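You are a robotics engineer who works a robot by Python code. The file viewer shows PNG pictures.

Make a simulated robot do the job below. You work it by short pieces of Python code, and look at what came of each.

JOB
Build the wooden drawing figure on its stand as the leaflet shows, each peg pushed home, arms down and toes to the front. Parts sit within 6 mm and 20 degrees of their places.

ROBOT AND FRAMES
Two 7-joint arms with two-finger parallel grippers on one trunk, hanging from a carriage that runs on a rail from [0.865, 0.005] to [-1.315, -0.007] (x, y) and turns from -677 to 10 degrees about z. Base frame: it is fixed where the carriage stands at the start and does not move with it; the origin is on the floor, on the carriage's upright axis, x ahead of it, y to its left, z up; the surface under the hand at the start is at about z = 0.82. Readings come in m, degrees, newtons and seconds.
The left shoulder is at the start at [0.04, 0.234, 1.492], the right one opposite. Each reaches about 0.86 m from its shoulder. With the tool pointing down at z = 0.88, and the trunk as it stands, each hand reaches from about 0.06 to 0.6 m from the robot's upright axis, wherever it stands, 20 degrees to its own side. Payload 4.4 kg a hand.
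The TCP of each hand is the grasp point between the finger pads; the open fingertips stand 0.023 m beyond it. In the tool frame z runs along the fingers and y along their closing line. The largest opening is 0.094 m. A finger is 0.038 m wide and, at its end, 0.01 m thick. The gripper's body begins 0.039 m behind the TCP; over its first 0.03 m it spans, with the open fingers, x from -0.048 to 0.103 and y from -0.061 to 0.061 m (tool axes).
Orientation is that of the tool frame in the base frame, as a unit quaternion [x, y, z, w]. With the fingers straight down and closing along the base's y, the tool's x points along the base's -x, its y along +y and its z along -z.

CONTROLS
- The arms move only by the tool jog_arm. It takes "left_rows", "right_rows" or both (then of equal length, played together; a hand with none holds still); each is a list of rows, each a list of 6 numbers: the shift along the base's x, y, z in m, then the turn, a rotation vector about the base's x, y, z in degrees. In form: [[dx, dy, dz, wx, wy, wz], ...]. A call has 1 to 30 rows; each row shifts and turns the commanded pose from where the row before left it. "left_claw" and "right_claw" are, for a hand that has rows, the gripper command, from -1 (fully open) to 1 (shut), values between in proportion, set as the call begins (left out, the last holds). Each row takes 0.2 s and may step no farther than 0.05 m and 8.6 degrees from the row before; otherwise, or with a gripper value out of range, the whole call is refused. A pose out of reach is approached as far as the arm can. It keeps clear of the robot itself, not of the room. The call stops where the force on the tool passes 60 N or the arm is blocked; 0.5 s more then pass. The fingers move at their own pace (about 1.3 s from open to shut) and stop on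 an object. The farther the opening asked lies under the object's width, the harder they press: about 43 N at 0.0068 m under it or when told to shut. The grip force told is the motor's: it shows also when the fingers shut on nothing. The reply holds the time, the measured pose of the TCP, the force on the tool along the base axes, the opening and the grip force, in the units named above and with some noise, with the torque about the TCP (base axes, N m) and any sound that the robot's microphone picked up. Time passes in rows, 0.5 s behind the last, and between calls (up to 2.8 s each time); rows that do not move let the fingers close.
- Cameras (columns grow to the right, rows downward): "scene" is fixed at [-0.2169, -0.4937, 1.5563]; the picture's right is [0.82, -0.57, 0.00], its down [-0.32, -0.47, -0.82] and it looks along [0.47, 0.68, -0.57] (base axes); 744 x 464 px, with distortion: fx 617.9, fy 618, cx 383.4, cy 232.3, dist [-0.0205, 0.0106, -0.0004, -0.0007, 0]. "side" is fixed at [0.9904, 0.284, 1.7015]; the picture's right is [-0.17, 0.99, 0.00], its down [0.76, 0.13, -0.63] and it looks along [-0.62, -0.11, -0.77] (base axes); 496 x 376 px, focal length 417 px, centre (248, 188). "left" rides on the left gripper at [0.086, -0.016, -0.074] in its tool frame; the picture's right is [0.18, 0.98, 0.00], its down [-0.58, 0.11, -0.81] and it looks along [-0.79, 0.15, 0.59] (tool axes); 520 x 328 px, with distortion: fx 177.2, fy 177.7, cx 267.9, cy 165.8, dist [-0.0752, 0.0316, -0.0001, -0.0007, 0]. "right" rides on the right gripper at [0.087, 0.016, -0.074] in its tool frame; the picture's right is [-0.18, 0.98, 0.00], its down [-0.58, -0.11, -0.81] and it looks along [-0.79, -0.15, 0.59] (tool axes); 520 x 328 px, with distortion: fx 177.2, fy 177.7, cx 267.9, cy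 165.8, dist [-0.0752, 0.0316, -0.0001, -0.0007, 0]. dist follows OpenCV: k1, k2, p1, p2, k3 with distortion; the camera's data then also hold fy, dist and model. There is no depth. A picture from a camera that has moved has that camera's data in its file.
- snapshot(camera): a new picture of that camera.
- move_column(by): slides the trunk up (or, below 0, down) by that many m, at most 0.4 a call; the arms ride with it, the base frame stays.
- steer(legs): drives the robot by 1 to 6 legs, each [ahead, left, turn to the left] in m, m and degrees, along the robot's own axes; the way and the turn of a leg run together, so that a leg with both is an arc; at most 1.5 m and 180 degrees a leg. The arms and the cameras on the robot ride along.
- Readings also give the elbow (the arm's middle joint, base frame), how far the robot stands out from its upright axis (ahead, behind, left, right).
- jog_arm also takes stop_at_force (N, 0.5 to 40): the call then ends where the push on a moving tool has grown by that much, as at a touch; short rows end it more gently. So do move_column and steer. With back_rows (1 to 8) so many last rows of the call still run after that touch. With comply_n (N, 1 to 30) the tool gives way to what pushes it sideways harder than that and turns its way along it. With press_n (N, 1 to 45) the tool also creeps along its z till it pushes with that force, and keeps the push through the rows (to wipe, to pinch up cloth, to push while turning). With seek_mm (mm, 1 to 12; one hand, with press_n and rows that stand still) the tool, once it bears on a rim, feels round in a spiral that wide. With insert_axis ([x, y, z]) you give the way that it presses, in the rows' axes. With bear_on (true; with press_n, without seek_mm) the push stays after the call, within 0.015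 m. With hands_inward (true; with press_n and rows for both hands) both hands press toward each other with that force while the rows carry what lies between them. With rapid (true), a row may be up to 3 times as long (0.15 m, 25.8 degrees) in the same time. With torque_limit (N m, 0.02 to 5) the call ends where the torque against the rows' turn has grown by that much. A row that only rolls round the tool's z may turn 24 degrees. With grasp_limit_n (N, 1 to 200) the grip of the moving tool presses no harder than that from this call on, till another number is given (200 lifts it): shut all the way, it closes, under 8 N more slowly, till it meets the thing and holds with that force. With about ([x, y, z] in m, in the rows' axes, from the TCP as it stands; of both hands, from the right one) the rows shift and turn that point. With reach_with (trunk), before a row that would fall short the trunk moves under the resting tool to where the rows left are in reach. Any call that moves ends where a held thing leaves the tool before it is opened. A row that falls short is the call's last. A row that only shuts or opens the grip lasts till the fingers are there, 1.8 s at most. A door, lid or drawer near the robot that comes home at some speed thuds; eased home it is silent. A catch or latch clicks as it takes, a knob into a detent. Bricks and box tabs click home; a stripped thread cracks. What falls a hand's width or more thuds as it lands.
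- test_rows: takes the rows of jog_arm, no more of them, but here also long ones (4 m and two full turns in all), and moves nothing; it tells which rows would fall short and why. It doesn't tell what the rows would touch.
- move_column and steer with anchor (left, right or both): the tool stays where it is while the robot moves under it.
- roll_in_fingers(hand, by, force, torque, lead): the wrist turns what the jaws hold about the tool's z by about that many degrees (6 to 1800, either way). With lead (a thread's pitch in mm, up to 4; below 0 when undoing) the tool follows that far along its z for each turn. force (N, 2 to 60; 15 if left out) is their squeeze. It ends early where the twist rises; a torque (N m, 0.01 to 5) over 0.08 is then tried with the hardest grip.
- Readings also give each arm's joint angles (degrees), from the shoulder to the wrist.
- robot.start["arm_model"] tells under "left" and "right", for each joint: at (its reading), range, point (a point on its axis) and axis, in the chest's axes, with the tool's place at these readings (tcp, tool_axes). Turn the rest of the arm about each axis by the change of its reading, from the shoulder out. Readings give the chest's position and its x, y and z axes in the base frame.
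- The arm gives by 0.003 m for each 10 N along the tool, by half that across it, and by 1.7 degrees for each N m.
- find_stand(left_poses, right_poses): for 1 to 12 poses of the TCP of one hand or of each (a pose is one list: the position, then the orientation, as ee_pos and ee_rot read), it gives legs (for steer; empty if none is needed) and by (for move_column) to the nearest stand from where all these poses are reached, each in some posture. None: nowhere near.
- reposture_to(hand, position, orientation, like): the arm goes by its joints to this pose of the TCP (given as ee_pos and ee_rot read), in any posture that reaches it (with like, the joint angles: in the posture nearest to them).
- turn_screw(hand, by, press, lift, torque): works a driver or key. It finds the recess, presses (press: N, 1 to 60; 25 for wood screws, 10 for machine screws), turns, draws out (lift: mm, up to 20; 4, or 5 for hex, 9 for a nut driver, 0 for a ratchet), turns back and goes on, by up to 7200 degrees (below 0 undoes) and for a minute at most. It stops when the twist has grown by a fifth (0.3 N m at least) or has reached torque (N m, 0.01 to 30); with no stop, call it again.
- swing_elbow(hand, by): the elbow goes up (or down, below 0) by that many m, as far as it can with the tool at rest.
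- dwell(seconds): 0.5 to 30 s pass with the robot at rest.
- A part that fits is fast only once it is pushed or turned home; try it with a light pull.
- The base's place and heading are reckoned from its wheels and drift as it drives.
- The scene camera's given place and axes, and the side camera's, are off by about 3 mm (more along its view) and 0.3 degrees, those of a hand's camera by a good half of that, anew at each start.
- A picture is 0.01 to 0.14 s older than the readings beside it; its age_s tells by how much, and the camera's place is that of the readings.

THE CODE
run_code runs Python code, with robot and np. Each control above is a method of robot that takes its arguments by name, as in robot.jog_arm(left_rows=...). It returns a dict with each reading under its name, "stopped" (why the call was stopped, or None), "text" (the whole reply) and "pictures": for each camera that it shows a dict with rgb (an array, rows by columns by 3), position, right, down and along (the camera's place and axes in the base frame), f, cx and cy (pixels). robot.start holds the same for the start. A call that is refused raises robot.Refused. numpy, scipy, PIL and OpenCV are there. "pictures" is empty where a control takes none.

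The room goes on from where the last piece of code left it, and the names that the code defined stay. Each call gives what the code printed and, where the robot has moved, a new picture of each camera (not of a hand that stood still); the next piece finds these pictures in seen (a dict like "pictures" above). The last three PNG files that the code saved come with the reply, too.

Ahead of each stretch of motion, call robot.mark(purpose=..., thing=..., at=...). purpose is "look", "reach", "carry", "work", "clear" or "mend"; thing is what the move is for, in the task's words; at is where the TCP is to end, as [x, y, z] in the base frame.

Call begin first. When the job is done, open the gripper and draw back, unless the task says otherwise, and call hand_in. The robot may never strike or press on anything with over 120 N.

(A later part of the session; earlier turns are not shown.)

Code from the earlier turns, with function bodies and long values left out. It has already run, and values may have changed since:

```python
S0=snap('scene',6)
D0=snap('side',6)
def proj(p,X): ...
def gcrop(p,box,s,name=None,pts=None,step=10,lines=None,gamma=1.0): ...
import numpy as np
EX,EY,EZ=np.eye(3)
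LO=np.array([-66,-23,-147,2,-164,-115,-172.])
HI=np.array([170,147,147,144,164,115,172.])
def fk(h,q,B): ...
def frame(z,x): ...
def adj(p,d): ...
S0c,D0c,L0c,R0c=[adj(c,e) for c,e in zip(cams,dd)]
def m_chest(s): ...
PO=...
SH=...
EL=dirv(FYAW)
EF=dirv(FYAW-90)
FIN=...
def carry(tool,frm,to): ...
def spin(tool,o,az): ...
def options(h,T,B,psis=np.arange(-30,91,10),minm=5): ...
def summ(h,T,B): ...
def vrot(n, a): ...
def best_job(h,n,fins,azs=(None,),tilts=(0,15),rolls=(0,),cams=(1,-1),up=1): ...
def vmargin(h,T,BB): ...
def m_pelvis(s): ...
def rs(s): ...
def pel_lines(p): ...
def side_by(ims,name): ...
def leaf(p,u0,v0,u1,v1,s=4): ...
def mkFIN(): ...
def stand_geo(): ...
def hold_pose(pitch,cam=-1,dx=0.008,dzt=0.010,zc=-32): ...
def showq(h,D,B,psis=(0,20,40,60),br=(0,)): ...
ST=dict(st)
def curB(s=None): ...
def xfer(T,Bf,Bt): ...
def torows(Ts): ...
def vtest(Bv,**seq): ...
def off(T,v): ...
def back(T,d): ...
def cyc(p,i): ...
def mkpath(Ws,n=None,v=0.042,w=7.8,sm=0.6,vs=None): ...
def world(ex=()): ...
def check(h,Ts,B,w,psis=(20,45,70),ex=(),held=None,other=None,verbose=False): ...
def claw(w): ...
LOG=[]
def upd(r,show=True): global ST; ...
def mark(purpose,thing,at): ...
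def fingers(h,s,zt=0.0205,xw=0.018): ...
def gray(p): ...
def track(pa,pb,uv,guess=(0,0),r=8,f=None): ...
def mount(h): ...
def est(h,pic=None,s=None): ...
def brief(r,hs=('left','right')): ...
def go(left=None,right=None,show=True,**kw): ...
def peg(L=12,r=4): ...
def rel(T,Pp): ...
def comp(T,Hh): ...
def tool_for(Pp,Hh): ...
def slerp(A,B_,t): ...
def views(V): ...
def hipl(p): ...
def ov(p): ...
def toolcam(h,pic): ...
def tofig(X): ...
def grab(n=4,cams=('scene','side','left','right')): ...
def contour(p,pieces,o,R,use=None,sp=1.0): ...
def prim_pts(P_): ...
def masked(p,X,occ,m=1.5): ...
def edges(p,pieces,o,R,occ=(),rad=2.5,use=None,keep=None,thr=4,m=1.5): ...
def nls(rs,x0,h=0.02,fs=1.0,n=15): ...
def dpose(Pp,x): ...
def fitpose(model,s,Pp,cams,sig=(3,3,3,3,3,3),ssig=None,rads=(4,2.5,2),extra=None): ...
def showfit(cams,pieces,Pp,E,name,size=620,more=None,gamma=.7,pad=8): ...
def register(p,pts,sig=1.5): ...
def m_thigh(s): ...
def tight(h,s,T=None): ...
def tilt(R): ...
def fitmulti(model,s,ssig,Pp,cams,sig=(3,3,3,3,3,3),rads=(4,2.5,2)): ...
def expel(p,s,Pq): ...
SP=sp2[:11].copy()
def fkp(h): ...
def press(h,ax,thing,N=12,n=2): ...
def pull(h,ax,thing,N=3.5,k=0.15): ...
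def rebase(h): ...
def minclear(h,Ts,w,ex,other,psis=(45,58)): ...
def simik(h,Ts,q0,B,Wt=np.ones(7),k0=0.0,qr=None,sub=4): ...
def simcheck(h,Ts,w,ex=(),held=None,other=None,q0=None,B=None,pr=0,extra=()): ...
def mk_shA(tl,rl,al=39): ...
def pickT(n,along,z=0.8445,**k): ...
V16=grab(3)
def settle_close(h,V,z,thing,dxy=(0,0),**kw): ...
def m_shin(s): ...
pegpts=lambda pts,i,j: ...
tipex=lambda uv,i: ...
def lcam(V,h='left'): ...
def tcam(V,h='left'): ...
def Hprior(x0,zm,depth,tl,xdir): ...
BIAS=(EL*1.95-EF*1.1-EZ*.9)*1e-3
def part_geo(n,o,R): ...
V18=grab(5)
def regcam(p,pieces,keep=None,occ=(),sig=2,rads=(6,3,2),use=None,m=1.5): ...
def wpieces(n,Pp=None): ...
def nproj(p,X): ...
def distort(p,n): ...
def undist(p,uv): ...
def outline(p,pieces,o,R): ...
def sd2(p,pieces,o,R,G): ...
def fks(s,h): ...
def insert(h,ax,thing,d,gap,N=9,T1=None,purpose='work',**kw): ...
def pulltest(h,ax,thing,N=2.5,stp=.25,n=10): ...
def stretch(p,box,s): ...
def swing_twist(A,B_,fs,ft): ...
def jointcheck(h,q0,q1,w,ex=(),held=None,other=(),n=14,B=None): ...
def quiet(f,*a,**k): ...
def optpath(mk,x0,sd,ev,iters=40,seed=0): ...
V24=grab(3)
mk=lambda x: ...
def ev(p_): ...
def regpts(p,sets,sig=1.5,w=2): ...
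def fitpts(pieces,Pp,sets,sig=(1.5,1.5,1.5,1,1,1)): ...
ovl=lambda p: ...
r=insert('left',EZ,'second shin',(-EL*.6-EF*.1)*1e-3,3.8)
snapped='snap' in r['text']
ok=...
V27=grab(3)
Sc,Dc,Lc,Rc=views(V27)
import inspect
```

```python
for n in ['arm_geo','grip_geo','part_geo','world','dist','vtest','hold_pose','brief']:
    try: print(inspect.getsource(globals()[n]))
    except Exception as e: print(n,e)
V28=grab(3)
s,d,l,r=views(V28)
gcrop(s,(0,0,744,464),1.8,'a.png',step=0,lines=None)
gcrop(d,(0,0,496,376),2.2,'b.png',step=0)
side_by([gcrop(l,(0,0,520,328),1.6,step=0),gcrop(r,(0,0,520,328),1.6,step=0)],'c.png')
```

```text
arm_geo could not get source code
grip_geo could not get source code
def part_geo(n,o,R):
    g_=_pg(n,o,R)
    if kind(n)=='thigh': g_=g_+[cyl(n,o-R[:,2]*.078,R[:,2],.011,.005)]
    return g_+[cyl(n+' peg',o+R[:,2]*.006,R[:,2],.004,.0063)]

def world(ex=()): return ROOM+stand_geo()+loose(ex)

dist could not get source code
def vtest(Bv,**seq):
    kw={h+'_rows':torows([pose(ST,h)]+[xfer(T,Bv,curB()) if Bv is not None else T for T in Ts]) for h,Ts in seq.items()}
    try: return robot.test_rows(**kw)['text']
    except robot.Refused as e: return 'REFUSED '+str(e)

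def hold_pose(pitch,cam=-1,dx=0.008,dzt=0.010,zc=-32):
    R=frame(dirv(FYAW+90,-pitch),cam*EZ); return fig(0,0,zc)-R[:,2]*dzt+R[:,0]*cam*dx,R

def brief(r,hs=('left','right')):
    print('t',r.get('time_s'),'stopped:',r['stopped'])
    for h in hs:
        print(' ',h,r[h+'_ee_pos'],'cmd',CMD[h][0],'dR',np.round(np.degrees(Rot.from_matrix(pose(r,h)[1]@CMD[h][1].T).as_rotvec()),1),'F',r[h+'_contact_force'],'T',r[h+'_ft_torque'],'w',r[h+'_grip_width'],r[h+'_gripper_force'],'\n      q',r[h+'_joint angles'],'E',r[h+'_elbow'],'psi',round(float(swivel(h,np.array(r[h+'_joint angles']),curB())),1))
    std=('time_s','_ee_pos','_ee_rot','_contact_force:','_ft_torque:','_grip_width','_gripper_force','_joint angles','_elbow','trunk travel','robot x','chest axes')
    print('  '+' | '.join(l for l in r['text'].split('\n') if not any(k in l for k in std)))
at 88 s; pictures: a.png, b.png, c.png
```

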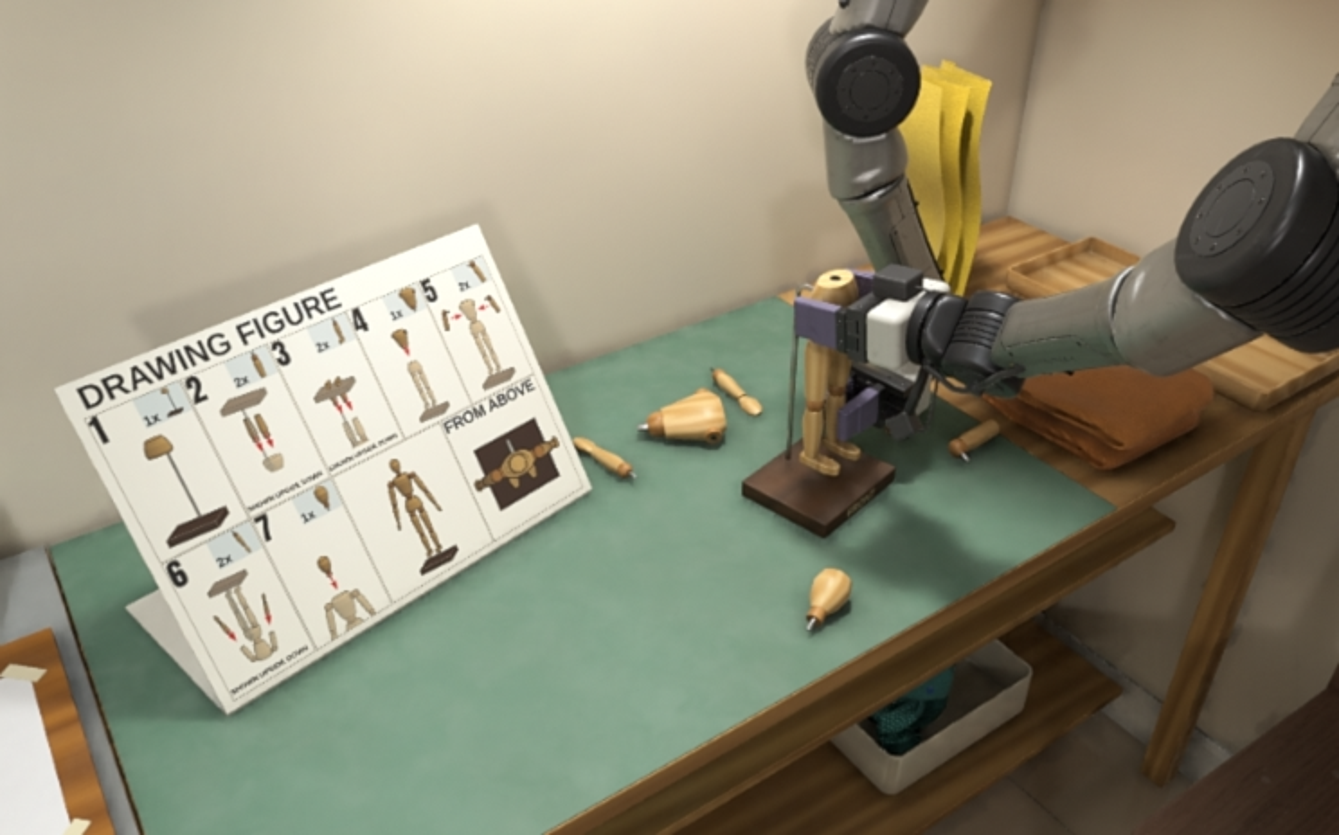

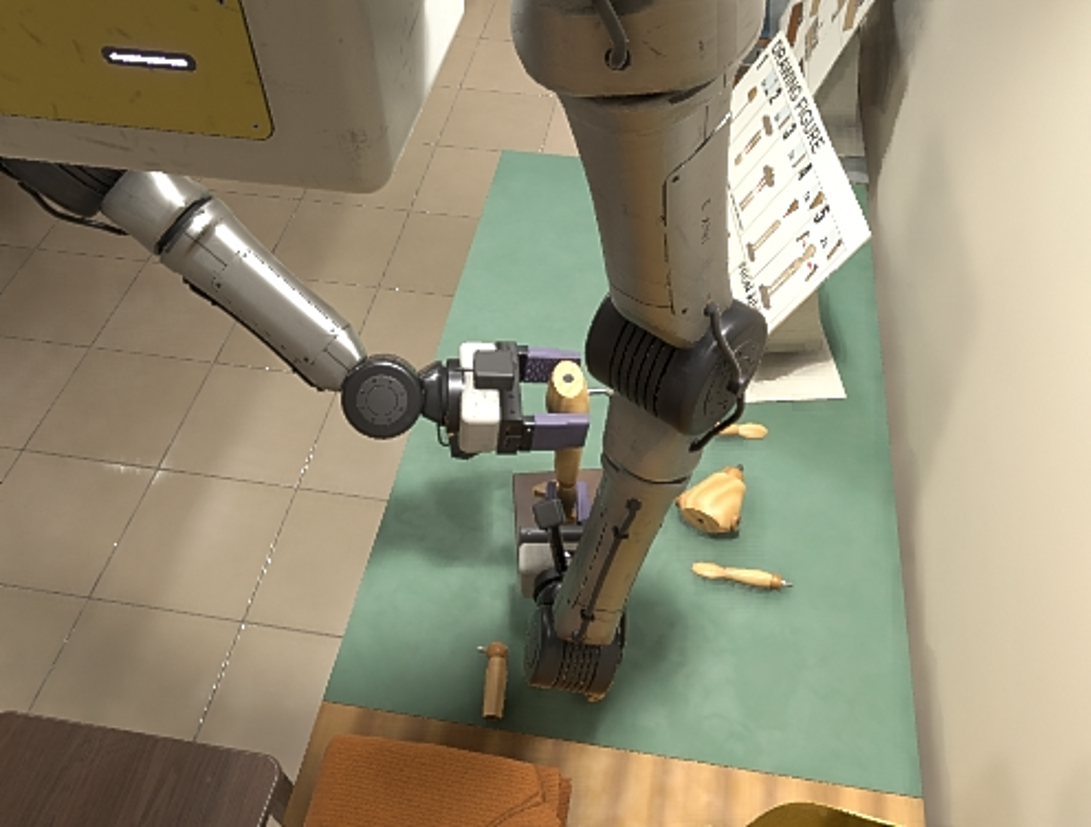

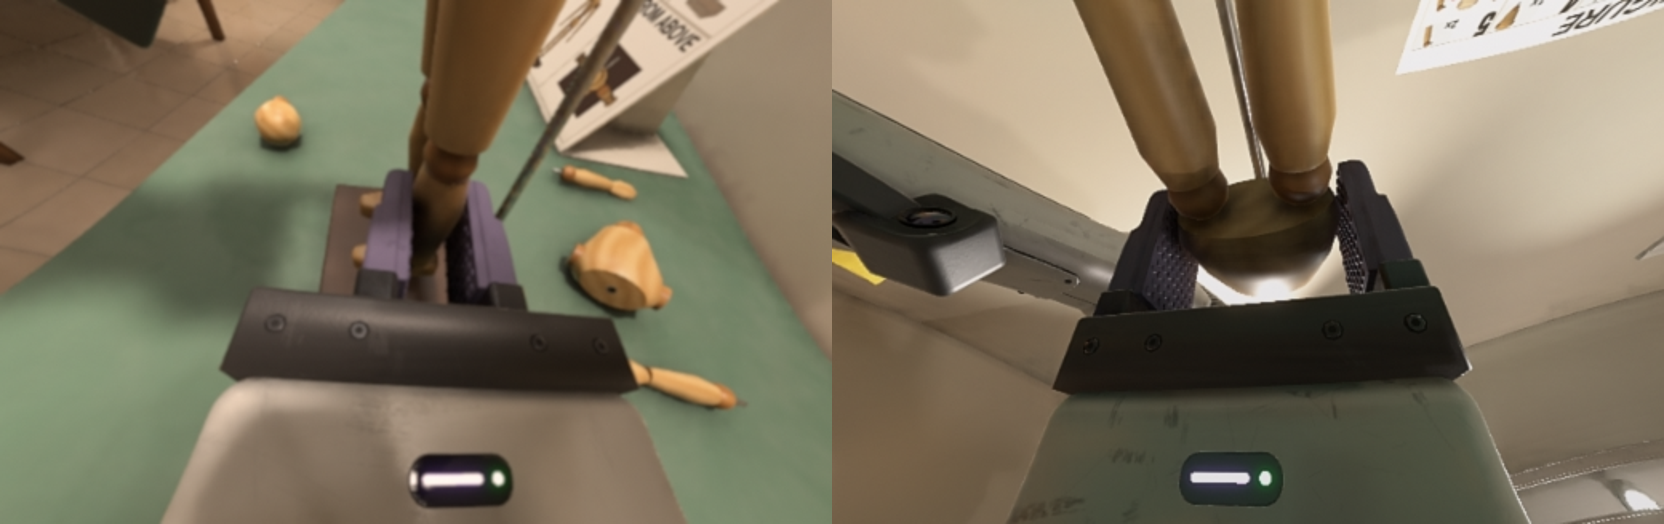

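```python
cs=[('V16',lcam(V16)),('V24',lcam(V24)),('V18',lcam(V18)),('V28',lcam(V28)),('S0',S0c),('D0',D0c)]
pc=m_chest(SH['chest'])
ims=[]
for nm,p in cs:
    L=outline(p,pc,*PO['chest']);A=np.vstack(L);H,W=p['rgb'].shape[:2];lo=np.maximum(A.min(0)-8,0);hi=np.minimum(A.max(0)+8,[W,H]);bx=[int(v) for v in(*lo,*hi)]
    sc=min(640/(bx[3]-bx[1]),620/(bx[2]-bx[0]));ims.append(gcrop(p,bx,sc,lines=L,gamma=.7))
    print(nm,p['position'],bx)
side_by(ims[:3],'a.png');side_by(ims[3:],'b.png')
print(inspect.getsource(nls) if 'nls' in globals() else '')
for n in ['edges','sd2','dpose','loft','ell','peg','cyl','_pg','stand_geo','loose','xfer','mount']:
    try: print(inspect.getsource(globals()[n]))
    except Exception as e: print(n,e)
```

```text
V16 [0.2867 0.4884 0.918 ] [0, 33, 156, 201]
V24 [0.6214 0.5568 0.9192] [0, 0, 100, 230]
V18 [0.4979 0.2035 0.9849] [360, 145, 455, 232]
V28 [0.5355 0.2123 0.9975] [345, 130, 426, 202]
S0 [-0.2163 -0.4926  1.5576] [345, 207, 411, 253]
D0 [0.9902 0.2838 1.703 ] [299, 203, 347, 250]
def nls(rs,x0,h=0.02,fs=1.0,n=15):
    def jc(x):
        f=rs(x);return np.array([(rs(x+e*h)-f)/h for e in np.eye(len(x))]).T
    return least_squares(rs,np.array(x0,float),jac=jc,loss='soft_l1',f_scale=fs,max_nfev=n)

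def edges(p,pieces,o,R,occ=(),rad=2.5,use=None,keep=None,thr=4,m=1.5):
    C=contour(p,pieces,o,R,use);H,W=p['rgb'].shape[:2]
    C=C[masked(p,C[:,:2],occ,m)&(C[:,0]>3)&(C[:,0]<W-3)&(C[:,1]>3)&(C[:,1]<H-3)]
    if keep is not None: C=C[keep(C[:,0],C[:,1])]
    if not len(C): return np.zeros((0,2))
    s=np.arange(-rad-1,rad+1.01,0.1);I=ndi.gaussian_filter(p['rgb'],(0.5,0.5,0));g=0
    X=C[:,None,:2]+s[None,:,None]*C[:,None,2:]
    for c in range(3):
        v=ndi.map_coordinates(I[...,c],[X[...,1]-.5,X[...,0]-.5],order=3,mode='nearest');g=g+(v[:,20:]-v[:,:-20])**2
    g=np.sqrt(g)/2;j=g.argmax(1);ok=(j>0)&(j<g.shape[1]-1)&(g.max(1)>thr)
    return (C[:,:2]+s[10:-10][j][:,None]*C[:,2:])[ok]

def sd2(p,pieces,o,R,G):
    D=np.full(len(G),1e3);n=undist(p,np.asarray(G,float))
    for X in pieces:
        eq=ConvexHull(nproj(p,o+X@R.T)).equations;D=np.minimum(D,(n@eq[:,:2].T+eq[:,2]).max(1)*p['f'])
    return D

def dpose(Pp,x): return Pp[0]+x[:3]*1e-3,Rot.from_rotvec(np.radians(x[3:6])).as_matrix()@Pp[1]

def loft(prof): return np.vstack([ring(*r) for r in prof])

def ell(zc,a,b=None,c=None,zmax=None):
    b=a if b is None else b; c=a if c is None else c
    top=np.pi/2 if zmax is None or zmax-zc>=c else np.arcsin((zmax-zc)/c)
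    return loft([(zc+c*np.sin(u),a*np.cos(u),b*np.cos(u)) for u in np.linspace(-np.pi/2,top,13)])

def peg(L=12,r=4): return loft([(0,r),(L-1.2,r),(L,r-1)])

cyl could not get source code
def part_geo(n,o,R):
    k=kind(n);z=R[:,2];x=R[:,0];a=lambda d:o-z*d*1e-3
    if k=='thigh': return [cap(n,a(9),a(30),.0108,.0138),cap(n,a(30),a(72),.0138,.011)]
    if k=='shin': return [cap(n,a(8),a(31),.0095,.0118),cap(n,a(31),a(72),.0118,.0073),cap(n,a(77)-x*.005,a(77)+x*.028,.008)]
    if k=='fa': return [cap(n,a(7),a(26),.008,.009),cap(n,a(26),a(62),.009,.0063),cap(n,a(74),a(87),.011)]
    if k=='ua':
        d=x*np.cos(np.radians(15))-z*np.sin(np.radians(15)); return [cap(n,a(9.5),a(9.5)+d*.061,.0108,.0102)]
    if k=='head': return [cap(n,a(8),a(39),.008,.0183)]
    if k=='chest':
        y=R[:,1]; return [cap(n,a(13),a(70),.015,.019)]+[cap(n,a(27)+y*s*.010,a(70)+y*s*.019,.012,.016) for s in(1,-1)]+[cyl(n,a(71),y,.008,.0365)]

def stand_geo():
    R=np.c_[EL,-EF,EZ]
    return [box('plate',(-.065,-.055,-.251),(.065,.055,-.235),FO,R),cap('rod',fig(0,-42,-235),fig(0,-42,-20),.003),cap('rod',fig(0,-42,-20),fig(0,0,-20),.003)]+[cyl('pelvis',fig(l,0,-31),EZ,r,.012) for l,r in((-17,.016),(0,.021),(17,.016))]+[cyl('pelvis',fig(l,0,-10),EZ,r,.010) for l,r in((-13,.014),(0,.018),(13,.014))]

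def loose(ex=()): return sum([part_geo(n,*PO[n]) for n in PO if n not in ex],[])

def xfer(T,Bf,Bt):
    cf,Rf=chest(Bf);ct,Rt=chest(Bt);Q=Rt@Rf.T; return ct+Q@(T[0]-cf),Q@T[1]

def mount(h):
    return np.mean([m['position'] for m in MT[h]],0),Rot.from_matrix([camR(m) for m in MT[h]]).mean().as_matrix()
at 88 s; pictures: a.png, b.png
```

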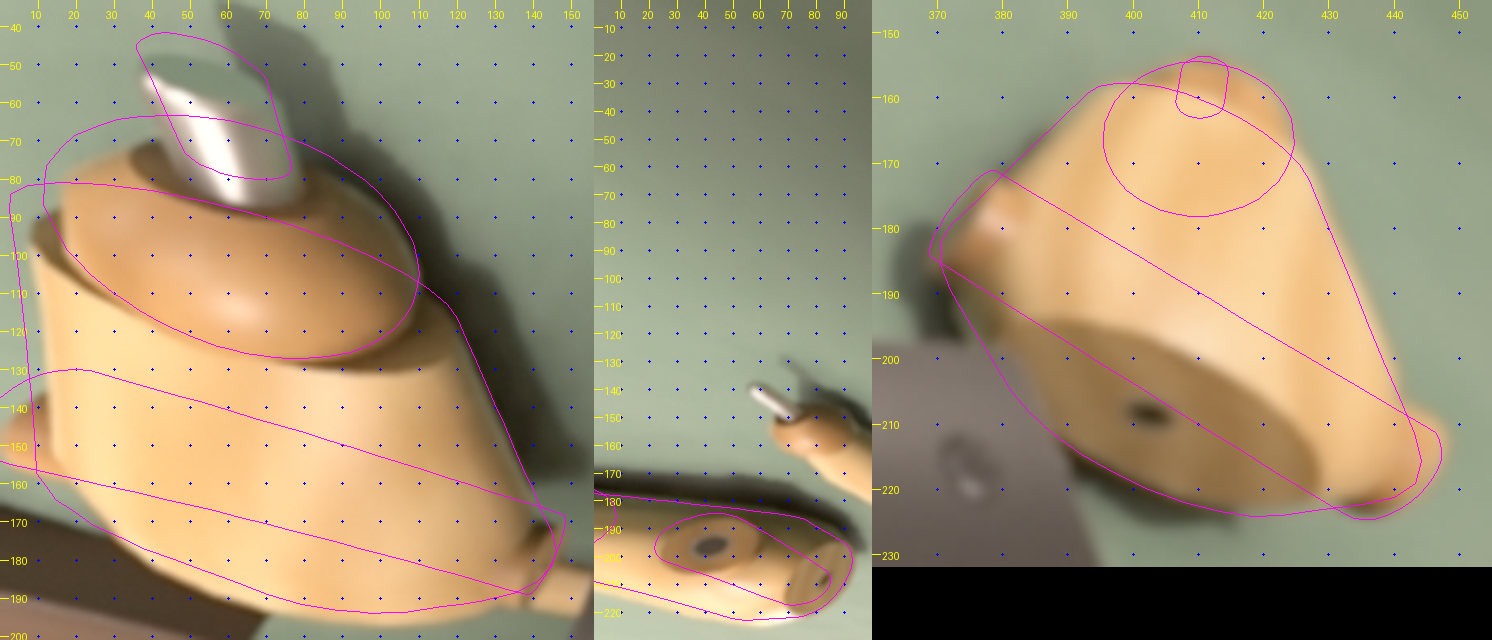

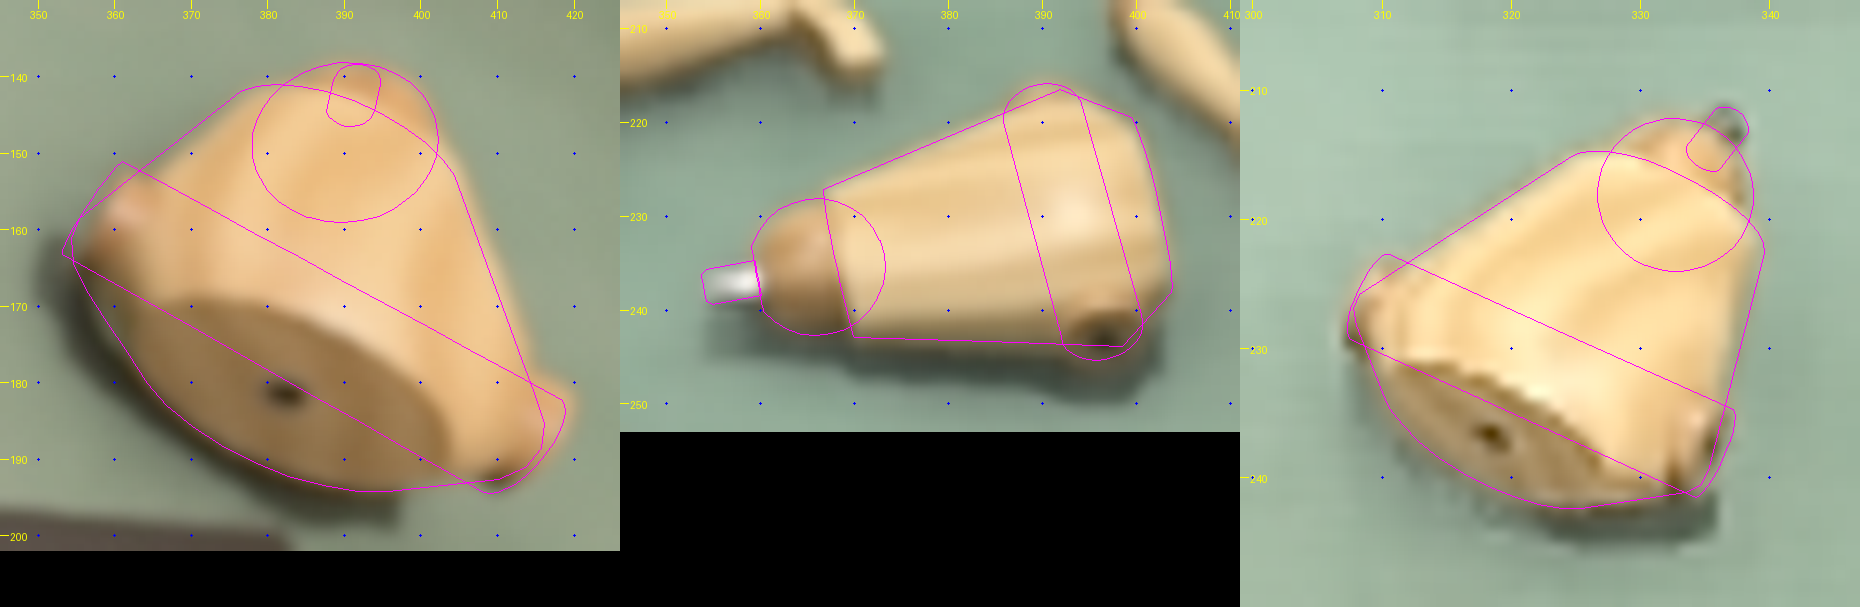

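```python
C=dict(cs)
obs=[('V16','tip',(54,54)),('V16','root',(60,80)),('V16','+',(143,182)),('V24','+',(42,196)),('V24','neck',(83.5,208)),('V18','neck',(402.3,208.5)),('S0','-',(396.5,243.2)),('S0','tip',(354.5,237.6)),('D0','neck',(318.3,236.6)),('D0','+',(335.3,237.2)),('D0','tip',(337,212.5)),('V28','neck',(382.2,181.5))]
names=list(C)
def feats(x):
    o,R=dpose(PO['chest'],x[:6]);L,zs,ys=88+x[6],71+x[7],36.5+x[8]
    F={'tip':(0,0,12.3),'root':(0,0,0),'neck':(0,0,-L),'+':(0,ys,-zs),'-':(0,-ys,-zs)}
    return {k:o+R@np.array(v)*1e-3 for k,v in F.items()}
def rs(x):
    F=feats(x);dc=x[9:].reshape(-1,3)
    r=[(proj(adj(C[c],np.r_[dc[names.index(c)]*1e-3,0,0,0]),F[k])[0]-uv)/(1.0 if c=='V16' else .4) for c,k,uv in obs]
    return np.r_[np.concatenate(r),x[:9]/5,x[9:]/0.8]
rr=nls(rs,np.zeros(9+3*len(names)),fs=3,n=40)
print(np.round(rr.x[:9],2),np.round(rr.x[9:].reshape(-1,3),1),np.round(rr.fun[:24],1))
Pc=dpose(PO['chest'],rr.x[:6]);print(Pc[0],Pc[1].T)
print(feats(rr.x))
print(np.sqrt(np.diag(np.linalg.inv(rr.jac.T@rr.jac)))[:9].round(2))
```

```text
[ 1.82 -1.04  1.08  2.69 -0.82 -0.05 -0.93 -1.91  0.55] [[-0.2  0.1 -0.4]
 [-0.6  0.5  0.6]
 [ 0.3  0.  -0.1]
 [-0.2 -0.6 -0.4]
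 [ 0.5  0.   0.4]
 [ 0.3  0.  -0.1]] [-1.3 -0.4  2.7  0.2 -1.   0.  -0.2 -0.1 -0.1  0.3 -0.   0.2  0.3 -0.2  0.2 -0.5 -0.1 -0.4  0.5  1.3 -0.4 -0.4 -0.5 -0.1]
[0.3398 0.3963 0.834 ] [[-0.1687 -0.105   0.9801]
 [ 0.4169  0.8934  0.1674]
 [-0.8932  0.4368 -0.1069]]
{'tip': array([0.3288, 0.4017, 0.8327]), 'root': array([0.3398, 0.3963, 0.834 ]), 'neck': array([0.4175, 0.3583, 0.8433]), '+': array([0.4169, 0.3992, 0.8476]), '-': array([0.386 , 0.333 , 0.8352])}
[0.62 0.65 0.69 0.63 0.52 0.43 0.79 0.68 0.66]
at 88 s; pictures: none, as the robot has not moved
```

```python
PO['chest']=(Pc[0],slerp(PO['chest'][1],Pc[1],.7))
print(LO,HI)
ZS=.070
def chest_pick(depth=.0115):
    o,R=PO['chest'];c=o-R[:,2]*ZS
    Rt=frame(-R[:,0],R[:,2])
    return c-Rt[:,2]*depth,Rt
Tcp=chest_pick();print(Tcp)
Hc=rel(Tcp,PO['chest']);Tci=tool_for(FIN['chest'],Hc);print(Tci)
KP={'left':{},'right':{}}
KP['left']['chest p']=Tcp;KP['left']['chest i']=Tci
for cam in(1,-1):
    T=pickT('uaB',50,cam=cam);KP['left']['uaB p%d'%cam]=T;KP['left']['uaB i%d'%cam]=carry(T,PO['uaB'],FIN['uaR'])
    T=pickT('uaA',50,cam=cam);KP['right']['uaA p%d'%cam]=T;KP['right']['uaA i%d'%cam]=carry(T,PO['uaA'],FIN['uaL'])
for h in KP:
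    for k,T in KP[h].items(): print(h,k,T[0],'z',T[1][:,2],'x',T[1][:,0])
for B in [curB(),(0.45,0.0025,1.62,0),(0.30,0.002,1.62,0)]:
    print(np.round(B,3))
    for h in KP: showq(h,KP[h],B,psis=(-20,0,20,40,60))
```

```text
[ -66.  -23. -147.    2. -164. -115. -172.] [170. 147. 147. 144. 164. 115. 172.]
(array([0.4004, 0.3648, 0.853 ]), array([[-0.8938,  0.4173,  0.1644],
       [ 0.435 ,  0.8958,  0.0912],
       [-0.1093,  0.153 , -0.9822]]))
(array([0.4329, 0.2198, 1.1422]), array([[-0.    ,  0.9705,  0.2411],
       [ 0.    ,  0.2411, -0.9705],
       [-1.    , -0.    , -0.    ]]))
left chest p [0.4004 0.3648 0.853 ] z [ 0.1644  0.0912 -0.9822] x [-0.8938  0.435  -0.1093]
left chest i [0.4329 0.2198 1.1422] z [ 0.2411 -0.9705 -0.    ] x [-0.  0. -1.]
left uaB p1 [0.6171 0.2635 0.8445] z [ 0.  0. -1.] x [-0.8809 -0.4733  0.    ]
left uaB i1 [0.3697 0.2075 1.0958] z [ 0.5135 -0.8476 -0.134 ] x [0.279  0.0172 0.9602]
left uaB p-1 [0.6171 0.2635 0.8445] z [ 0.  0. -1.] x [0.8809 0.4733 0.    ]
left uaB i-1 [0.3697 0.2075 1.0958] z [ 0.5135 -0.8476 -0.134 ] x [-0.279  -0.0172 -0.9602]
right uaA p1 [0.6511 0.1755 0.8445] z [ 0.  0. -1.] x [-0.9859 -0.1674  0.    ]
right uaA i1 [0.5016 0.2098 1.0959] z [-0.4906  0.8632 -0.1191] x [-0.2739 -0.023   0.9615]
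right uaA p-1 [0.6511 0.1755 0.8445] z [ 0.  0. -1.] x [0.9859 0.1674 0.    ]
right uaA i-1 [0.5016 0.2098 1.0959] z [-0.4906  0.8632 -0.1191] x [ 0.2739  0.023  -0.9615]
[0.575 0.002 1.589 0.206]
chest p   |  -49    0   22   61   76  -14 -113 y0.25 |  -51    9    4   61   76   -3  -97 y0.30 |  -50   18  -12   61  -79   -7   75 y0.35 |  -46   27  -32   61  -73  -17   87 y0.39 |  -39   34  -53   61  -65  -27   96 y0.43
chest i   |  -66   -1   25   95  103 -108 -146 y0.24 |  -71   11   11   95  114  -93 -151 y0.32 |  -72   25   -3   95  127  -79 -159 y0.39 |  -69   38  -19   95  143  -68 -171 y0.46 |  -59   50  -40   95  162  -61  173 y0.51
uaB p1    |  -33   -9   17   78    3  -43    5 y0.18 |  -35    2    1   78    3  -42   25 y0.25 |  -34   13  -14   78    3  -41   45 y0.32 |  -29   24  -32   78    3  -40   65 y0.38 |  -20   33  -53   78    2  -40   86 y0.42
uaB i1    |  -68   -2   22   78  111  -96   31 y0.23 |  -71    8    6   78  126  -85   25 y0.30 |  -70   20   -9   78  143  -75   15 y0.36 |  -66   31  -28   78  161  -69    3 y0.42 |  -57   40  -49   78 -178  -67  -11 y0.46
uaB p-1   |  -33   -9   17   78    3  -43 -174 y0.18 |  -35    2    1   78    3  -42 -154 y0.25 |  -34   13  -14   78    3  -41 -134 y0.32 |  -29   24  -32   78    3  -40 -114 y0.38 |  -20   33  -53   78    2  -40  -93 y0.42
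uaB i-1   |  -68   -2   22   78  111  -96 -148 y0.23 |  -71    8    6   78  126  -85 -154 y0.30 |  -70   20   -9   78  143  -75 -164 y0.36 |  -66   31  -28   78  161  -69 -176 y0.42 |  -57   40  -49   78 -178  -67  168 y0.46
uaA p1    | far | far | far | far | far
uaA i1    |  -51  -36   -7   84   26  -93   24 y-0.00 |  -47  -24  -21   84   40  -85   35 y-0.07 |  -41  -13  -35   84   52  -75   45 y-0.13 |  -32   -4  -49   84   64  -63   53 y-0.18 |  -22    2  -65   84   75  -49   59 y-0.22
uaA p-1   | far | far | far | far | far
uaA i-1   |  -51  -36   -7   84   26  -93 -155 y-0.00 |  -47  -24  -21   84   40  -85 -144 y-0.07 |  -41  -13  -35   84   52  -75 -134 y-0.13 |  -32   -4  -49   84   64  -63 -126 y-0.18 |  -22    2  -65   84   75  -49 -120 y-0.22
[0.45  0.002 1.62  0.   ]
chest p   |  -38    0   22   63   34  -19  -74 y0.25 |  -40    9    5   63   18  -14  -40 y0.30 |  -39   18  -12   63  -10  -13    7 y0.35 |  -35   27  -31   63  -31  -17   45 y0.40 |  -28   35  -53   63  -38  -24   71 y0.43
chest i   |  -52   -2   25   98  101 -105 -131 y0.24 |  -57   11   11   98  113  -89 -136 y0.32 |  -58   25   -2   98  126  -75 -144 y0.40 |  -55   39  -18   98  142  -64 -155 y0.47 |  -45   51  -39   98  162  -56 -172 y0.52
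uaB p1    |  -16   -7   18   64   -2  -46    9 y0.20 |  -17    2    1   64    3  -46   25 y0.25 |  -16   11  -16   64    8  -44   41 y0.31 |  -12   20  -35   64   13  -42   57 y0.35 |   -4   27  -55   64   17  -39   73 y0.39
uaB i1    |  -59   -3   22   86  108  -90   47 y0.22 |  -62    8    7   86  122  -76   40 y0.30 |  -62   21   -8   86  139  -66   30 y0.37 |  -58   33  -25   86  160  -58   16 y0.43 |  -48   43  -47   86 -176  -56    0 y0.48
uaB p-1   |  -16   -7   18   64   -2  -46 -170 y0.20 |  -17    2    1   64    3  -46 -154 y0.25 |  -16   11  -16   64    8  -44 -138 y0.31 |  -12   20  -35   64   13  -42 -122 y0.35 |   -4   27  -55   64   17  -39 -106 y0.39
uaB i-1   |  -59   -3   22   86  108  -90 -132 y0.22 |  -62    8    7   86  122  -76 -139 y0.30 |  -62   21   -8   86  139  -66 -149 y0.37 |  -58   33  -25   86  160  -58 -163 y0.43 |  -48   43  -47   86 -176  -56  179 y0.48
uaA p1    | far | far | far | far | far
uaA i1    |  -30  -35   -3   74   31  -96   33 y-0.01 |  -28  -24  -18   74   46  -88   43 y-0.07 |  -23  -14  -33   74   61  -77   50 y-0.12 |  -15   -5  -48   74   74  -65   55 y-0.17 |   -6    0  -64   74   89  -53   57 y-0.21
uaA p-1   | far | far | far | far | far
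uaA i-1   |  -30  -35   -3   74   31  -96 -146 y-0.01 |  -28  -24  -18   74   46  -88 -136 y-0.07 |  -23  -14  -33   74   61  -77 -129 y-0.12 |  -15   -5  -48   74   74  -65 -124 y-0.17 |   -6    0  -64   74   89  -53 -122 y-0.21
[0.3   0.002 1.62  0.   ]
chest p   |  -25    0   22   66   13  -32  -56 y0.24 |  -28    9    5   66   10  -30  -33 y0.30 |  -27   19  -11   66    5  -28  -10 y0.35 |  -23   28  -30   66    0  -27   14 y0.40 |  -15   36  -52   66   -5  -28   40 y0.44
chest i   |  -35   -2   25   99   98 -102 -114 y0.24 |  -40   11   11   99  109  -87 -117 y0.32 |  -41   25   -1   99  123  -72 -125 y0.40 |  -38   39  -17   99  139  -60 -136 y0.47 |  -29   52  -38   99  160  -52 -153 y0.52
uaB p1    |    5   -4   19   43   -8  -47   14 y0.22 |    4    2    0   43    2  -47   25 y0.25 |    5    8  -18   43   13  -46   36 y0.29 |    8   15  -37   43   25  -43   46 y0.32 |   13   19  -57   43   35  -39   56 y0.34
uaB i1    |  -46   -4   22   95  101  -84   66 y0.22 |  -50    8    8   95  115  -69   61 y0.30 |  -50   22   -5   95  132  -56   51 y0.38 |  -47   35  -22   95  154  -46   35 y0.45 |  -36   47  -43   95 -177  -43   13 y0.50
uaB p-1   |    5   -4   19   43   -8  -47 -165 y0.22 |    4    2    0   43    2  -47 -154 y0.25 |    5    8  -18   43   13  -46 -143 y0.29 |    8   15  -37   43   25  -43 -133 y0.32 |   13   19  -57   43   35  -39 -123 y0.34
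uaB i-1   |  -46   -4   22   95  101  -84 -113 y0.22 |  -50    8    8   95  115  -69 -118 y0.30 |  -50   22   -5   95  132  -56 -128 y0.38 |  -47   35  -22   95  154  -46 -144 y0.45 |  -36   47  -43   95 -177  -43 -166 y0.50
uaA p1    | far | far | far | far | far
uaA i1    |   -6  -34    2   60   36  -97   41 y-0.02 |   -5  -24  -14   60   53  -89   49 y-0.07 |   -1  -16  -30   60   70  -80   54 y-0.11 |    4   -8  -47   60   86  -69   56 y-0.15 |   11   -3  -63   60  104  -59   55 y-0.18
uaA p-1   | far | far | far | far | far
uaA i-1   |   -6  -34    2   60   36  -97 -138 y-0.02 |   -5  -24  -14   60   53  -89 -130 y-0.07 |   -1  -16  -30   60   70  -80 -125 y-0.11 |    4   -8  -47   60   86  -69 -123 y-0.15 |   11   -3  -63   60  104  -59 -124 y-0.18
at 88 s; pictures: none, as the robot has not moved
```

```python
K2={'left':{k:v for k,v in KP['left'].items() if '-1' not in k},'right':{k:v for k,v in KP['right'].items() if '-1' not in k}}
for B in [(0.575,0.0025,1.47,0),(0.45,0.0025,1.46,0),(0.35,0.002,1.43,0)]:
    print(np.round(B,3))
    for h in KP: showq(h,K2[h],B,psis=(0,20,40,60,80))
f=fk('left',ST['left_joint angles'],curB());print({k:np.round(v,3) for k,v in f.items() if k in('p','E','W','S')},list(f))
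for s in LOG: print(s['time_s'],s['robot x, y, heading'],s['chest position'][2],s['right_ee_pos'],s['right_grip_width'],s['right_contact_force'],'| L',s['left_ee_pos'],s['left_contact_force'])
```

```text
aA i1    |  -61  -25  -32  107   33  -92   46 y-0.06 |  -52  -13  -42  107   43  -82   59 y-0.13 |  -40   -3  -54  107   51  -69   71 y-0.19 |  -27    4  -67  107   56  -55   82 y-0.23 |  -13    8  -82  107   58  -41   94 y-0.25
[0.45  0.002 1.46  0.   ]
chest p   |  -63    9   10  105   13  -33  -31 y0.30 |  -64   23   -2  105   -2  -32    0 y0.39 |  -61   38  -18  105  -16  -34   29 y0.46 |  -51   51  -38  105  -25  -41   55 y0.52 |  -29   60  -70  105  -29  -49   76 y0.55
chest i   |  -76   12   19  129  119  -85 -123 y0.33 |  -81   28   10  129  128  -69 -134 y0.42 |  -83   45    0  129  141  -56 -149 y0.50 |  -80   61  -12  129  161  -46 -170 y0.56 |  -57   76  -45  129 -173  -44  162 y0.60
uaB p1    |  -32    2    2  106    3  -73   26 y0.25 |  -31   17  -11  106    8  -71   44 y0.34 |  -26   31  -26  106   13  -68   61 y0.42 |  -15   43  -46  106   16  -64   79 y0.48 |    3   50  -74  106   18  -58   97 y0.51
uaB i1    |  -85    8   12  118  124  -71   49 y0.30 |  -87   24    0  118  139  -58   36 y0.39 |  -85   40  -12  118  159  -48   16 y0.48 |  -76   55  -30  118 -175  -46   -7 y0.54 |  -51   66  -64  118 -151  -51  -30 y0.57
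uaA p1    |  -16  -34  -22   62  -41  -65   26 y-0.01 |  -10  -25  -37   62  -28  -72   36 y-0.05 |   -3  -19  -51   62  -14  -76   46 y-0.09 |    5  -14  -66   62    0  -77   58 y-0.11 |   14  -11  -82   62   13  -76   69 y-0.13
uaA i1    |  -41  -25  -32  107   42  -98   64 y-0.06 |  -31  -13  -42  107   53  -85   76 y-0.13 |  -20   -3  -54  107   61  -71   85 y-0.19 |   -7    4  -67  107   68  -55   93 y-0.23 |    7    8  -82  107   74  -39  100 y-0.25
[0.35  0.002 1.43  0.   ]
chest p   |  -54    9   12  114   12  -51  -30 y0.30 |  -56   24    0  114    6  -48   -7 y0.39 |  -54   40  -13  114    0  -47   16 y0.47 |  -45   54  -32  114   -7  -48   40 y0.53 |  -21   65  -66  114  -12  -51   63 y0.56
chest i   |  -61   12   22  136  118  -82 -101 y0.33 |  -67   29   15  136  125  -65 -112 y0.43 |  -72   46    7  136  138  -51 -127 y0.51 |  -73   63    0  136  159  -41 -150 y0.57 |  -63   80  -21  136 -172  -38  179 y0.60
uaB p1    |  -19    2    2  104    2  -84   26 y0.25 |  -18   16  -11  104   12  -82   43 y0.34 |  -12   30  -27  104   20  -78   59 y0.42 |   -1   42  -47  104   27  -71   75 y0.47 |   16   49  -74  104   32  -62   90 y0.50
uaB i1    |  -78    9   15  131  118  -65   70 y0.31 |  -81   26    6  131  131  -49   57 y0.40 |  -81   43   -4  131  153  -37   34 y0.49 |  -76   59  -19  131 -173  -34    2 y0.56 |  -50   73  -53  131 -144  -41  -26 y0.59
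uaA p1    |   -1  -34  -20   57  -34  -72   24 y-0.01 |    3  -26  -35   57  -19  -77   34 y-0.05 |   10  -19  -50   57   -4  -79   44 y-0.08 |   18  -15  -66   57   10  -79   55 y-0.11 |   27  -12  -82   57   25  -75   65 y-0.12
uaA i1    |  -23  -25  -31  105   50  -99   79 y-0.06 |  -14  -13  -41  105   62  -85   88 y-0.13 |   -3   -3  -53  105   71  -70   94 y-0.19 |    9    4  -67  105   80  -54   99 y-0.23 |   23    8  -82  105   89  -37  101 y-0.25
{'S': array([0.614, 0.237, 1.589]), 'E': array([0.531, 0.298, 1.227]), 'W': array([0.628, 0.243, 0.92 ]), 'p': array([0.469, 0.216, 0.905])} ['S', 'E', 'W', 'R3', 'R4', 'R5', 'R', 'p']
1.8 [0.0025, 0.0035, 0.0] 1.5895 [0.5666, 0.0552, 1.2578] 0.0938 [-1.7, -0.6, 0.5] | L [0.3501, 0.4949, 1.2017] [0.1, 0.3, 0.6]
5.8 [0.0025, 0.0035, 0.0] 1.5895 [0.4705, -0.0647, 1.0751] 0.0938 [-0.2, -0.3, -0.7] | L [0.5621, 0.0759, 1.0361] [-0.2, -0.9, 0.8]
17.8 [0.5757, 0.0022, 0.1] 1.5896 [0.4753, -0.0646, 1.0742] 0.0938 [0.5, 0.1, -0.6] | L [0.5661, 0.0767, 1.0364] [0.6, -0.3, -0.6]
19.7 [0.5758, 0.0022, 0.1] 1.5893 [0.4754, -0.0644, 1.0742] 0.0938 [-0.3, 0.7, 0.0] | L [0.5652, 0.0782, 0.8541] [0.3, -0.2, -0.1]
21.7 [0.5758, 0.0022, 0.1] 1.5893 [0.4753, -0.0644, 1.0742] 0.0938 [0.5, 0.2, 0.0] | L [0.563, 0.0778, 0.8442] [0.3, -0.4, 0.0]
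22.7 [0.5758, 0.0022, 0.1] 1.5893 [0.4754, -0.0644, 1.0742] 0.0938 [-0.5, 0.5, 0.5] | L [0.5626, 0.0761, 0.8442] [0.1, -0.3, 0.5]
26.7 [0.5758, 0.0022, 0.1] 1.5901 [0.4377, 0.2007, 1.0504] 0.085 [0.4, -0.3, 0.5] | L [0.4677, 0.2151, 0.9665] [0.5, -0.3, -0.1]
29.1 [0.5758, 0.0022, 0.1] 1.5902 [0.4363, 0.2002, 1.0493] 0.0672 [-1.3, -4.1, 25.5] | L [0.468, 0.2161, 0.9659] [0.4, 1.2, -0.1]
30.8 [0.5758, 0.0022, 0.1] 1.5902 [0.4363, 0.2003, 1.0491] 0.0672 [-0.5, -5.5, 24.5] | L [0.4278, 0.21, 0.9703] [-0.5, -0.1, -0.7]
33.5 [0.5758, 0.0022, 0.1] 1.5903 [0.4363, 0.2003, 1.0491] 0.0672 [0.4, -5.3, 24.5] | L [0.4292, 0.2082, 0.9869] [0.2, 0.3, -1.3]
34.1 [0.5757, 0.0022, 0.1] 1.5898 [0.4363, 0.2003, 1.0491] 0.0672 [0.0, -3.8, 24.7] | L [0.4293, 0.2083, 0.9871] [-1.5, -1.2, -16.1]
35.1 [0.5758, 0.0022, 0.1] 1.5904 [0.4363, 0.2004, 1.0491] 0.0672 [-1.0, -4.3, 24.0] | L [0.4289, 0.2081, 0.9871] [-0.2, -1.1, -1.4]
35.4 [0.5757, 0.0022, 0.1] 1.5901 [0.4363, 0.2004, 1.0491] 0.0672 [0.5, -4.5, 24.9] | L [0.429, 0.2081, 0.9871] [-1.5, -0.1, -6.3]
35.9 [0.5758, 0.0022, 0.1] 1.5901 [0.4363, 0.2004, 1.0491] 0.0672 [-1.0, -5.0, 24.6] | L [0.429, 0.2081, 0.9871] [-2.0, 1.2, -6.2]
36.3 [0.5758, 0.0022, 0.1] 1.5904 [0.4363, 0.2004, 1.0491] 0.0672 [-0.5, -5.0, 25.2] | L [0.4289, 0.2081, 0.9871] [1.4, -1.0, 4.0]
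38.8 [0.5758, 0.0022, 0.1] 1.5906 [0.4363, 0.2004, 1.049] 0.0672 [-0.3, -3.9, 23.2] | L [0.4874, 0.2224, 0.9788] [0.6, 0.3, 1.0]
42.1 [0.5758, 0.0022, 0.1] 1.5891 [0.4363, 0.2005, 1.049] 0.0672 [0.7, -3.9, 21.8] | L [0.5758, 0.36, 0.8428] [-2.2, 0.1, 3.1]
42.9 [0.5758, 0.0022, 0.1] 1.589 [0.4363, 0.2005, 1.049] 0.0672 [0.0, -5.4, 22.8] | L [0.5765, 0.3611, 0.8455] [-1.1, -0.4, 0.2]
46.8 [0.5758, 0.0022, 0.1] 1.5889 [0.4363, 0.2006, 1.0489] 0.0672 [0.2, -3.6, 23.4] | L [0.467, 0.2163, 0.9684] [-0.3, -0.8, 0.4]
49.6 [0.5758, 0.0022, 0.1] 1.5889 [0.4381, 0.2014, 1.0472] 0.0672 [-0.3, -4.5, 25.9] | L [0.4673, 0.2171, 0.9876] [-2.2, -0.5, -0.5]
50.0 [0.5757, 0.0022, 0.1] 1.5888 [0.4381, 0.2014, 1.0472] 0.0672 [0.4, -4.3, 25.7] | L [0.4672, 0.2171, 0.9876] [-4.3, -0.7, -0.8]
50.5 [0.5758, 0.0022, 0.1] 1.589 [0.4381, 0.2014, 1.0471] 0.0672 [1.2, -6.1, 25.1] | L [0.467, 0.2171, 0.9875] [-5.9, 0.9, 4.1]
53.0 [0.5758, 0.0022, 0.1] 1.5888 [0.4381, 0.2015, 1.0469] 0.0672 [-0.5, -5.2, 23.5] | L [0.498, 0.2243, 0.9826] [0.3, 0.4, 0.0]
56.7 [0.5758, 0.0022, 0.1] 1.5888 [0.438, 0.2015, 1.0468] 0.0672 [-0.9, -4.6, 23.7] | L [0.3749, 0.4993, 0.8483] [0.4, 0.3, -0.1]
57.8 [0.5758, 0.0022, 0.1] 1.5888 [0.438, 0.2015, 1.0468] 0.0672 [-0.3, -3.9, 22.9] | L [0.3762, 0.4982, 0.8457] [0.0, -0.1, 0.6]
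62.0 [0.5758, 0.0022, 0.1] 1.5888 [0.437, 0.2022, 1.0464] 0.0672 [0.6, -5.0, 24.0] | L [0.4335, 0.2091, 0.8921] [0.1, -1.0, 0.3]
64.5 [0.5758, 0.0022, 0.1] 1.5889 [0.437, 0.2023, 1.0464] 0.0672 [0.5, -4.9, 23.9] | L [0.4324, 0.209, 0.9075] [-1.0, 1.8, -0.5]
65.5 [0.5758, 0.0022, 0.1] 1.5888 [0.437, 0.2023, 1.0464] 0.0672 [-0.1, -4.6, 23.6] | L [0.4342, 0.2059, 0.9051] [-0.8, 0.2, -1.2]
66.5 [0.5758, 0.0022, 0.1] 1.5888 [0.437, 0.2023, 1.0464] 0.0672 [0.6, -4.7, 23.1] | L [0.4306, 0.21, 0.8941] [0.4, 0.4, -0.2]
69.7 [0.5758, 0.0022, 0.1] 1.589 [0.437, 0.2023, 1.0463] 0.0672 [0.6, -5.3, 23.9] | L [0.4325, 0.2093, 0.9068] [0.3, 2.8, -1.0]
70.8 [0.5758, 0.0022, 0.1] 1.5888 [0.437, 0.2023, 1.0463] 0.0672 [-0.5, -3.0, 24.1] | L [0.4325, 0.2093, 0.9068] [0.3, 2.1, -1.7]
72.6 [0.5758, 0.0022, 0.1] 1.5888 [0.437, 0.2024, 1.0463] 0.0672 [-0.2, -4.0, 24.2] | L [0.4753, 0.2155, 0.9064] [-0.3, -0.1, -0.7]
78.0 [0.5758, 0.0022, 0.1] 1.5888 [0.4382, 0.2021, 1.0454] 0.0672 [0.8, -3.3, 24.3] | L [0.6257, 0.4699, 0.8458] [1.1, 0.2, -0.6]
79.0 [0.5758, 0.0022, 0.1] 1.5888 [0.4382, 0.2021, 1.0454] 0.0672 [0.4, -4.4, 24.6] | L [0.6257, 0.4699, 0.846] [-0.4, -0.5, -0.3]
84.3 [0.5758, 0.0022, 0.1] 1.5886 [0.4382, 0.2022, 1.0452] 0.0672 [-0.4, -3.9, 24.2] | L [0.4688, 0.2157, 0.89] [0.6, 0.2, -0.3]
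87.3 [0.5758, 0.0022, 0.1] 1.5887 [0.4382, 0.2023, 1.0452] 0.0672 [0.4, -3.2, 24.0] | L [0.4677, 0.2181, 0.9058] [-0.3, -0.4, -1.7]
88.5 [0.5758, 0.0022, 0.1] 1.5886 [0.4382, 0.2023, 1.0452] 0.0672 [0.5, -3.7, 23.6] | L [0.4676, 0.2181, 0.9057] [2.5, -0.2, 0.0]
at 88 s; pictures: none, as the robot has not moved
```

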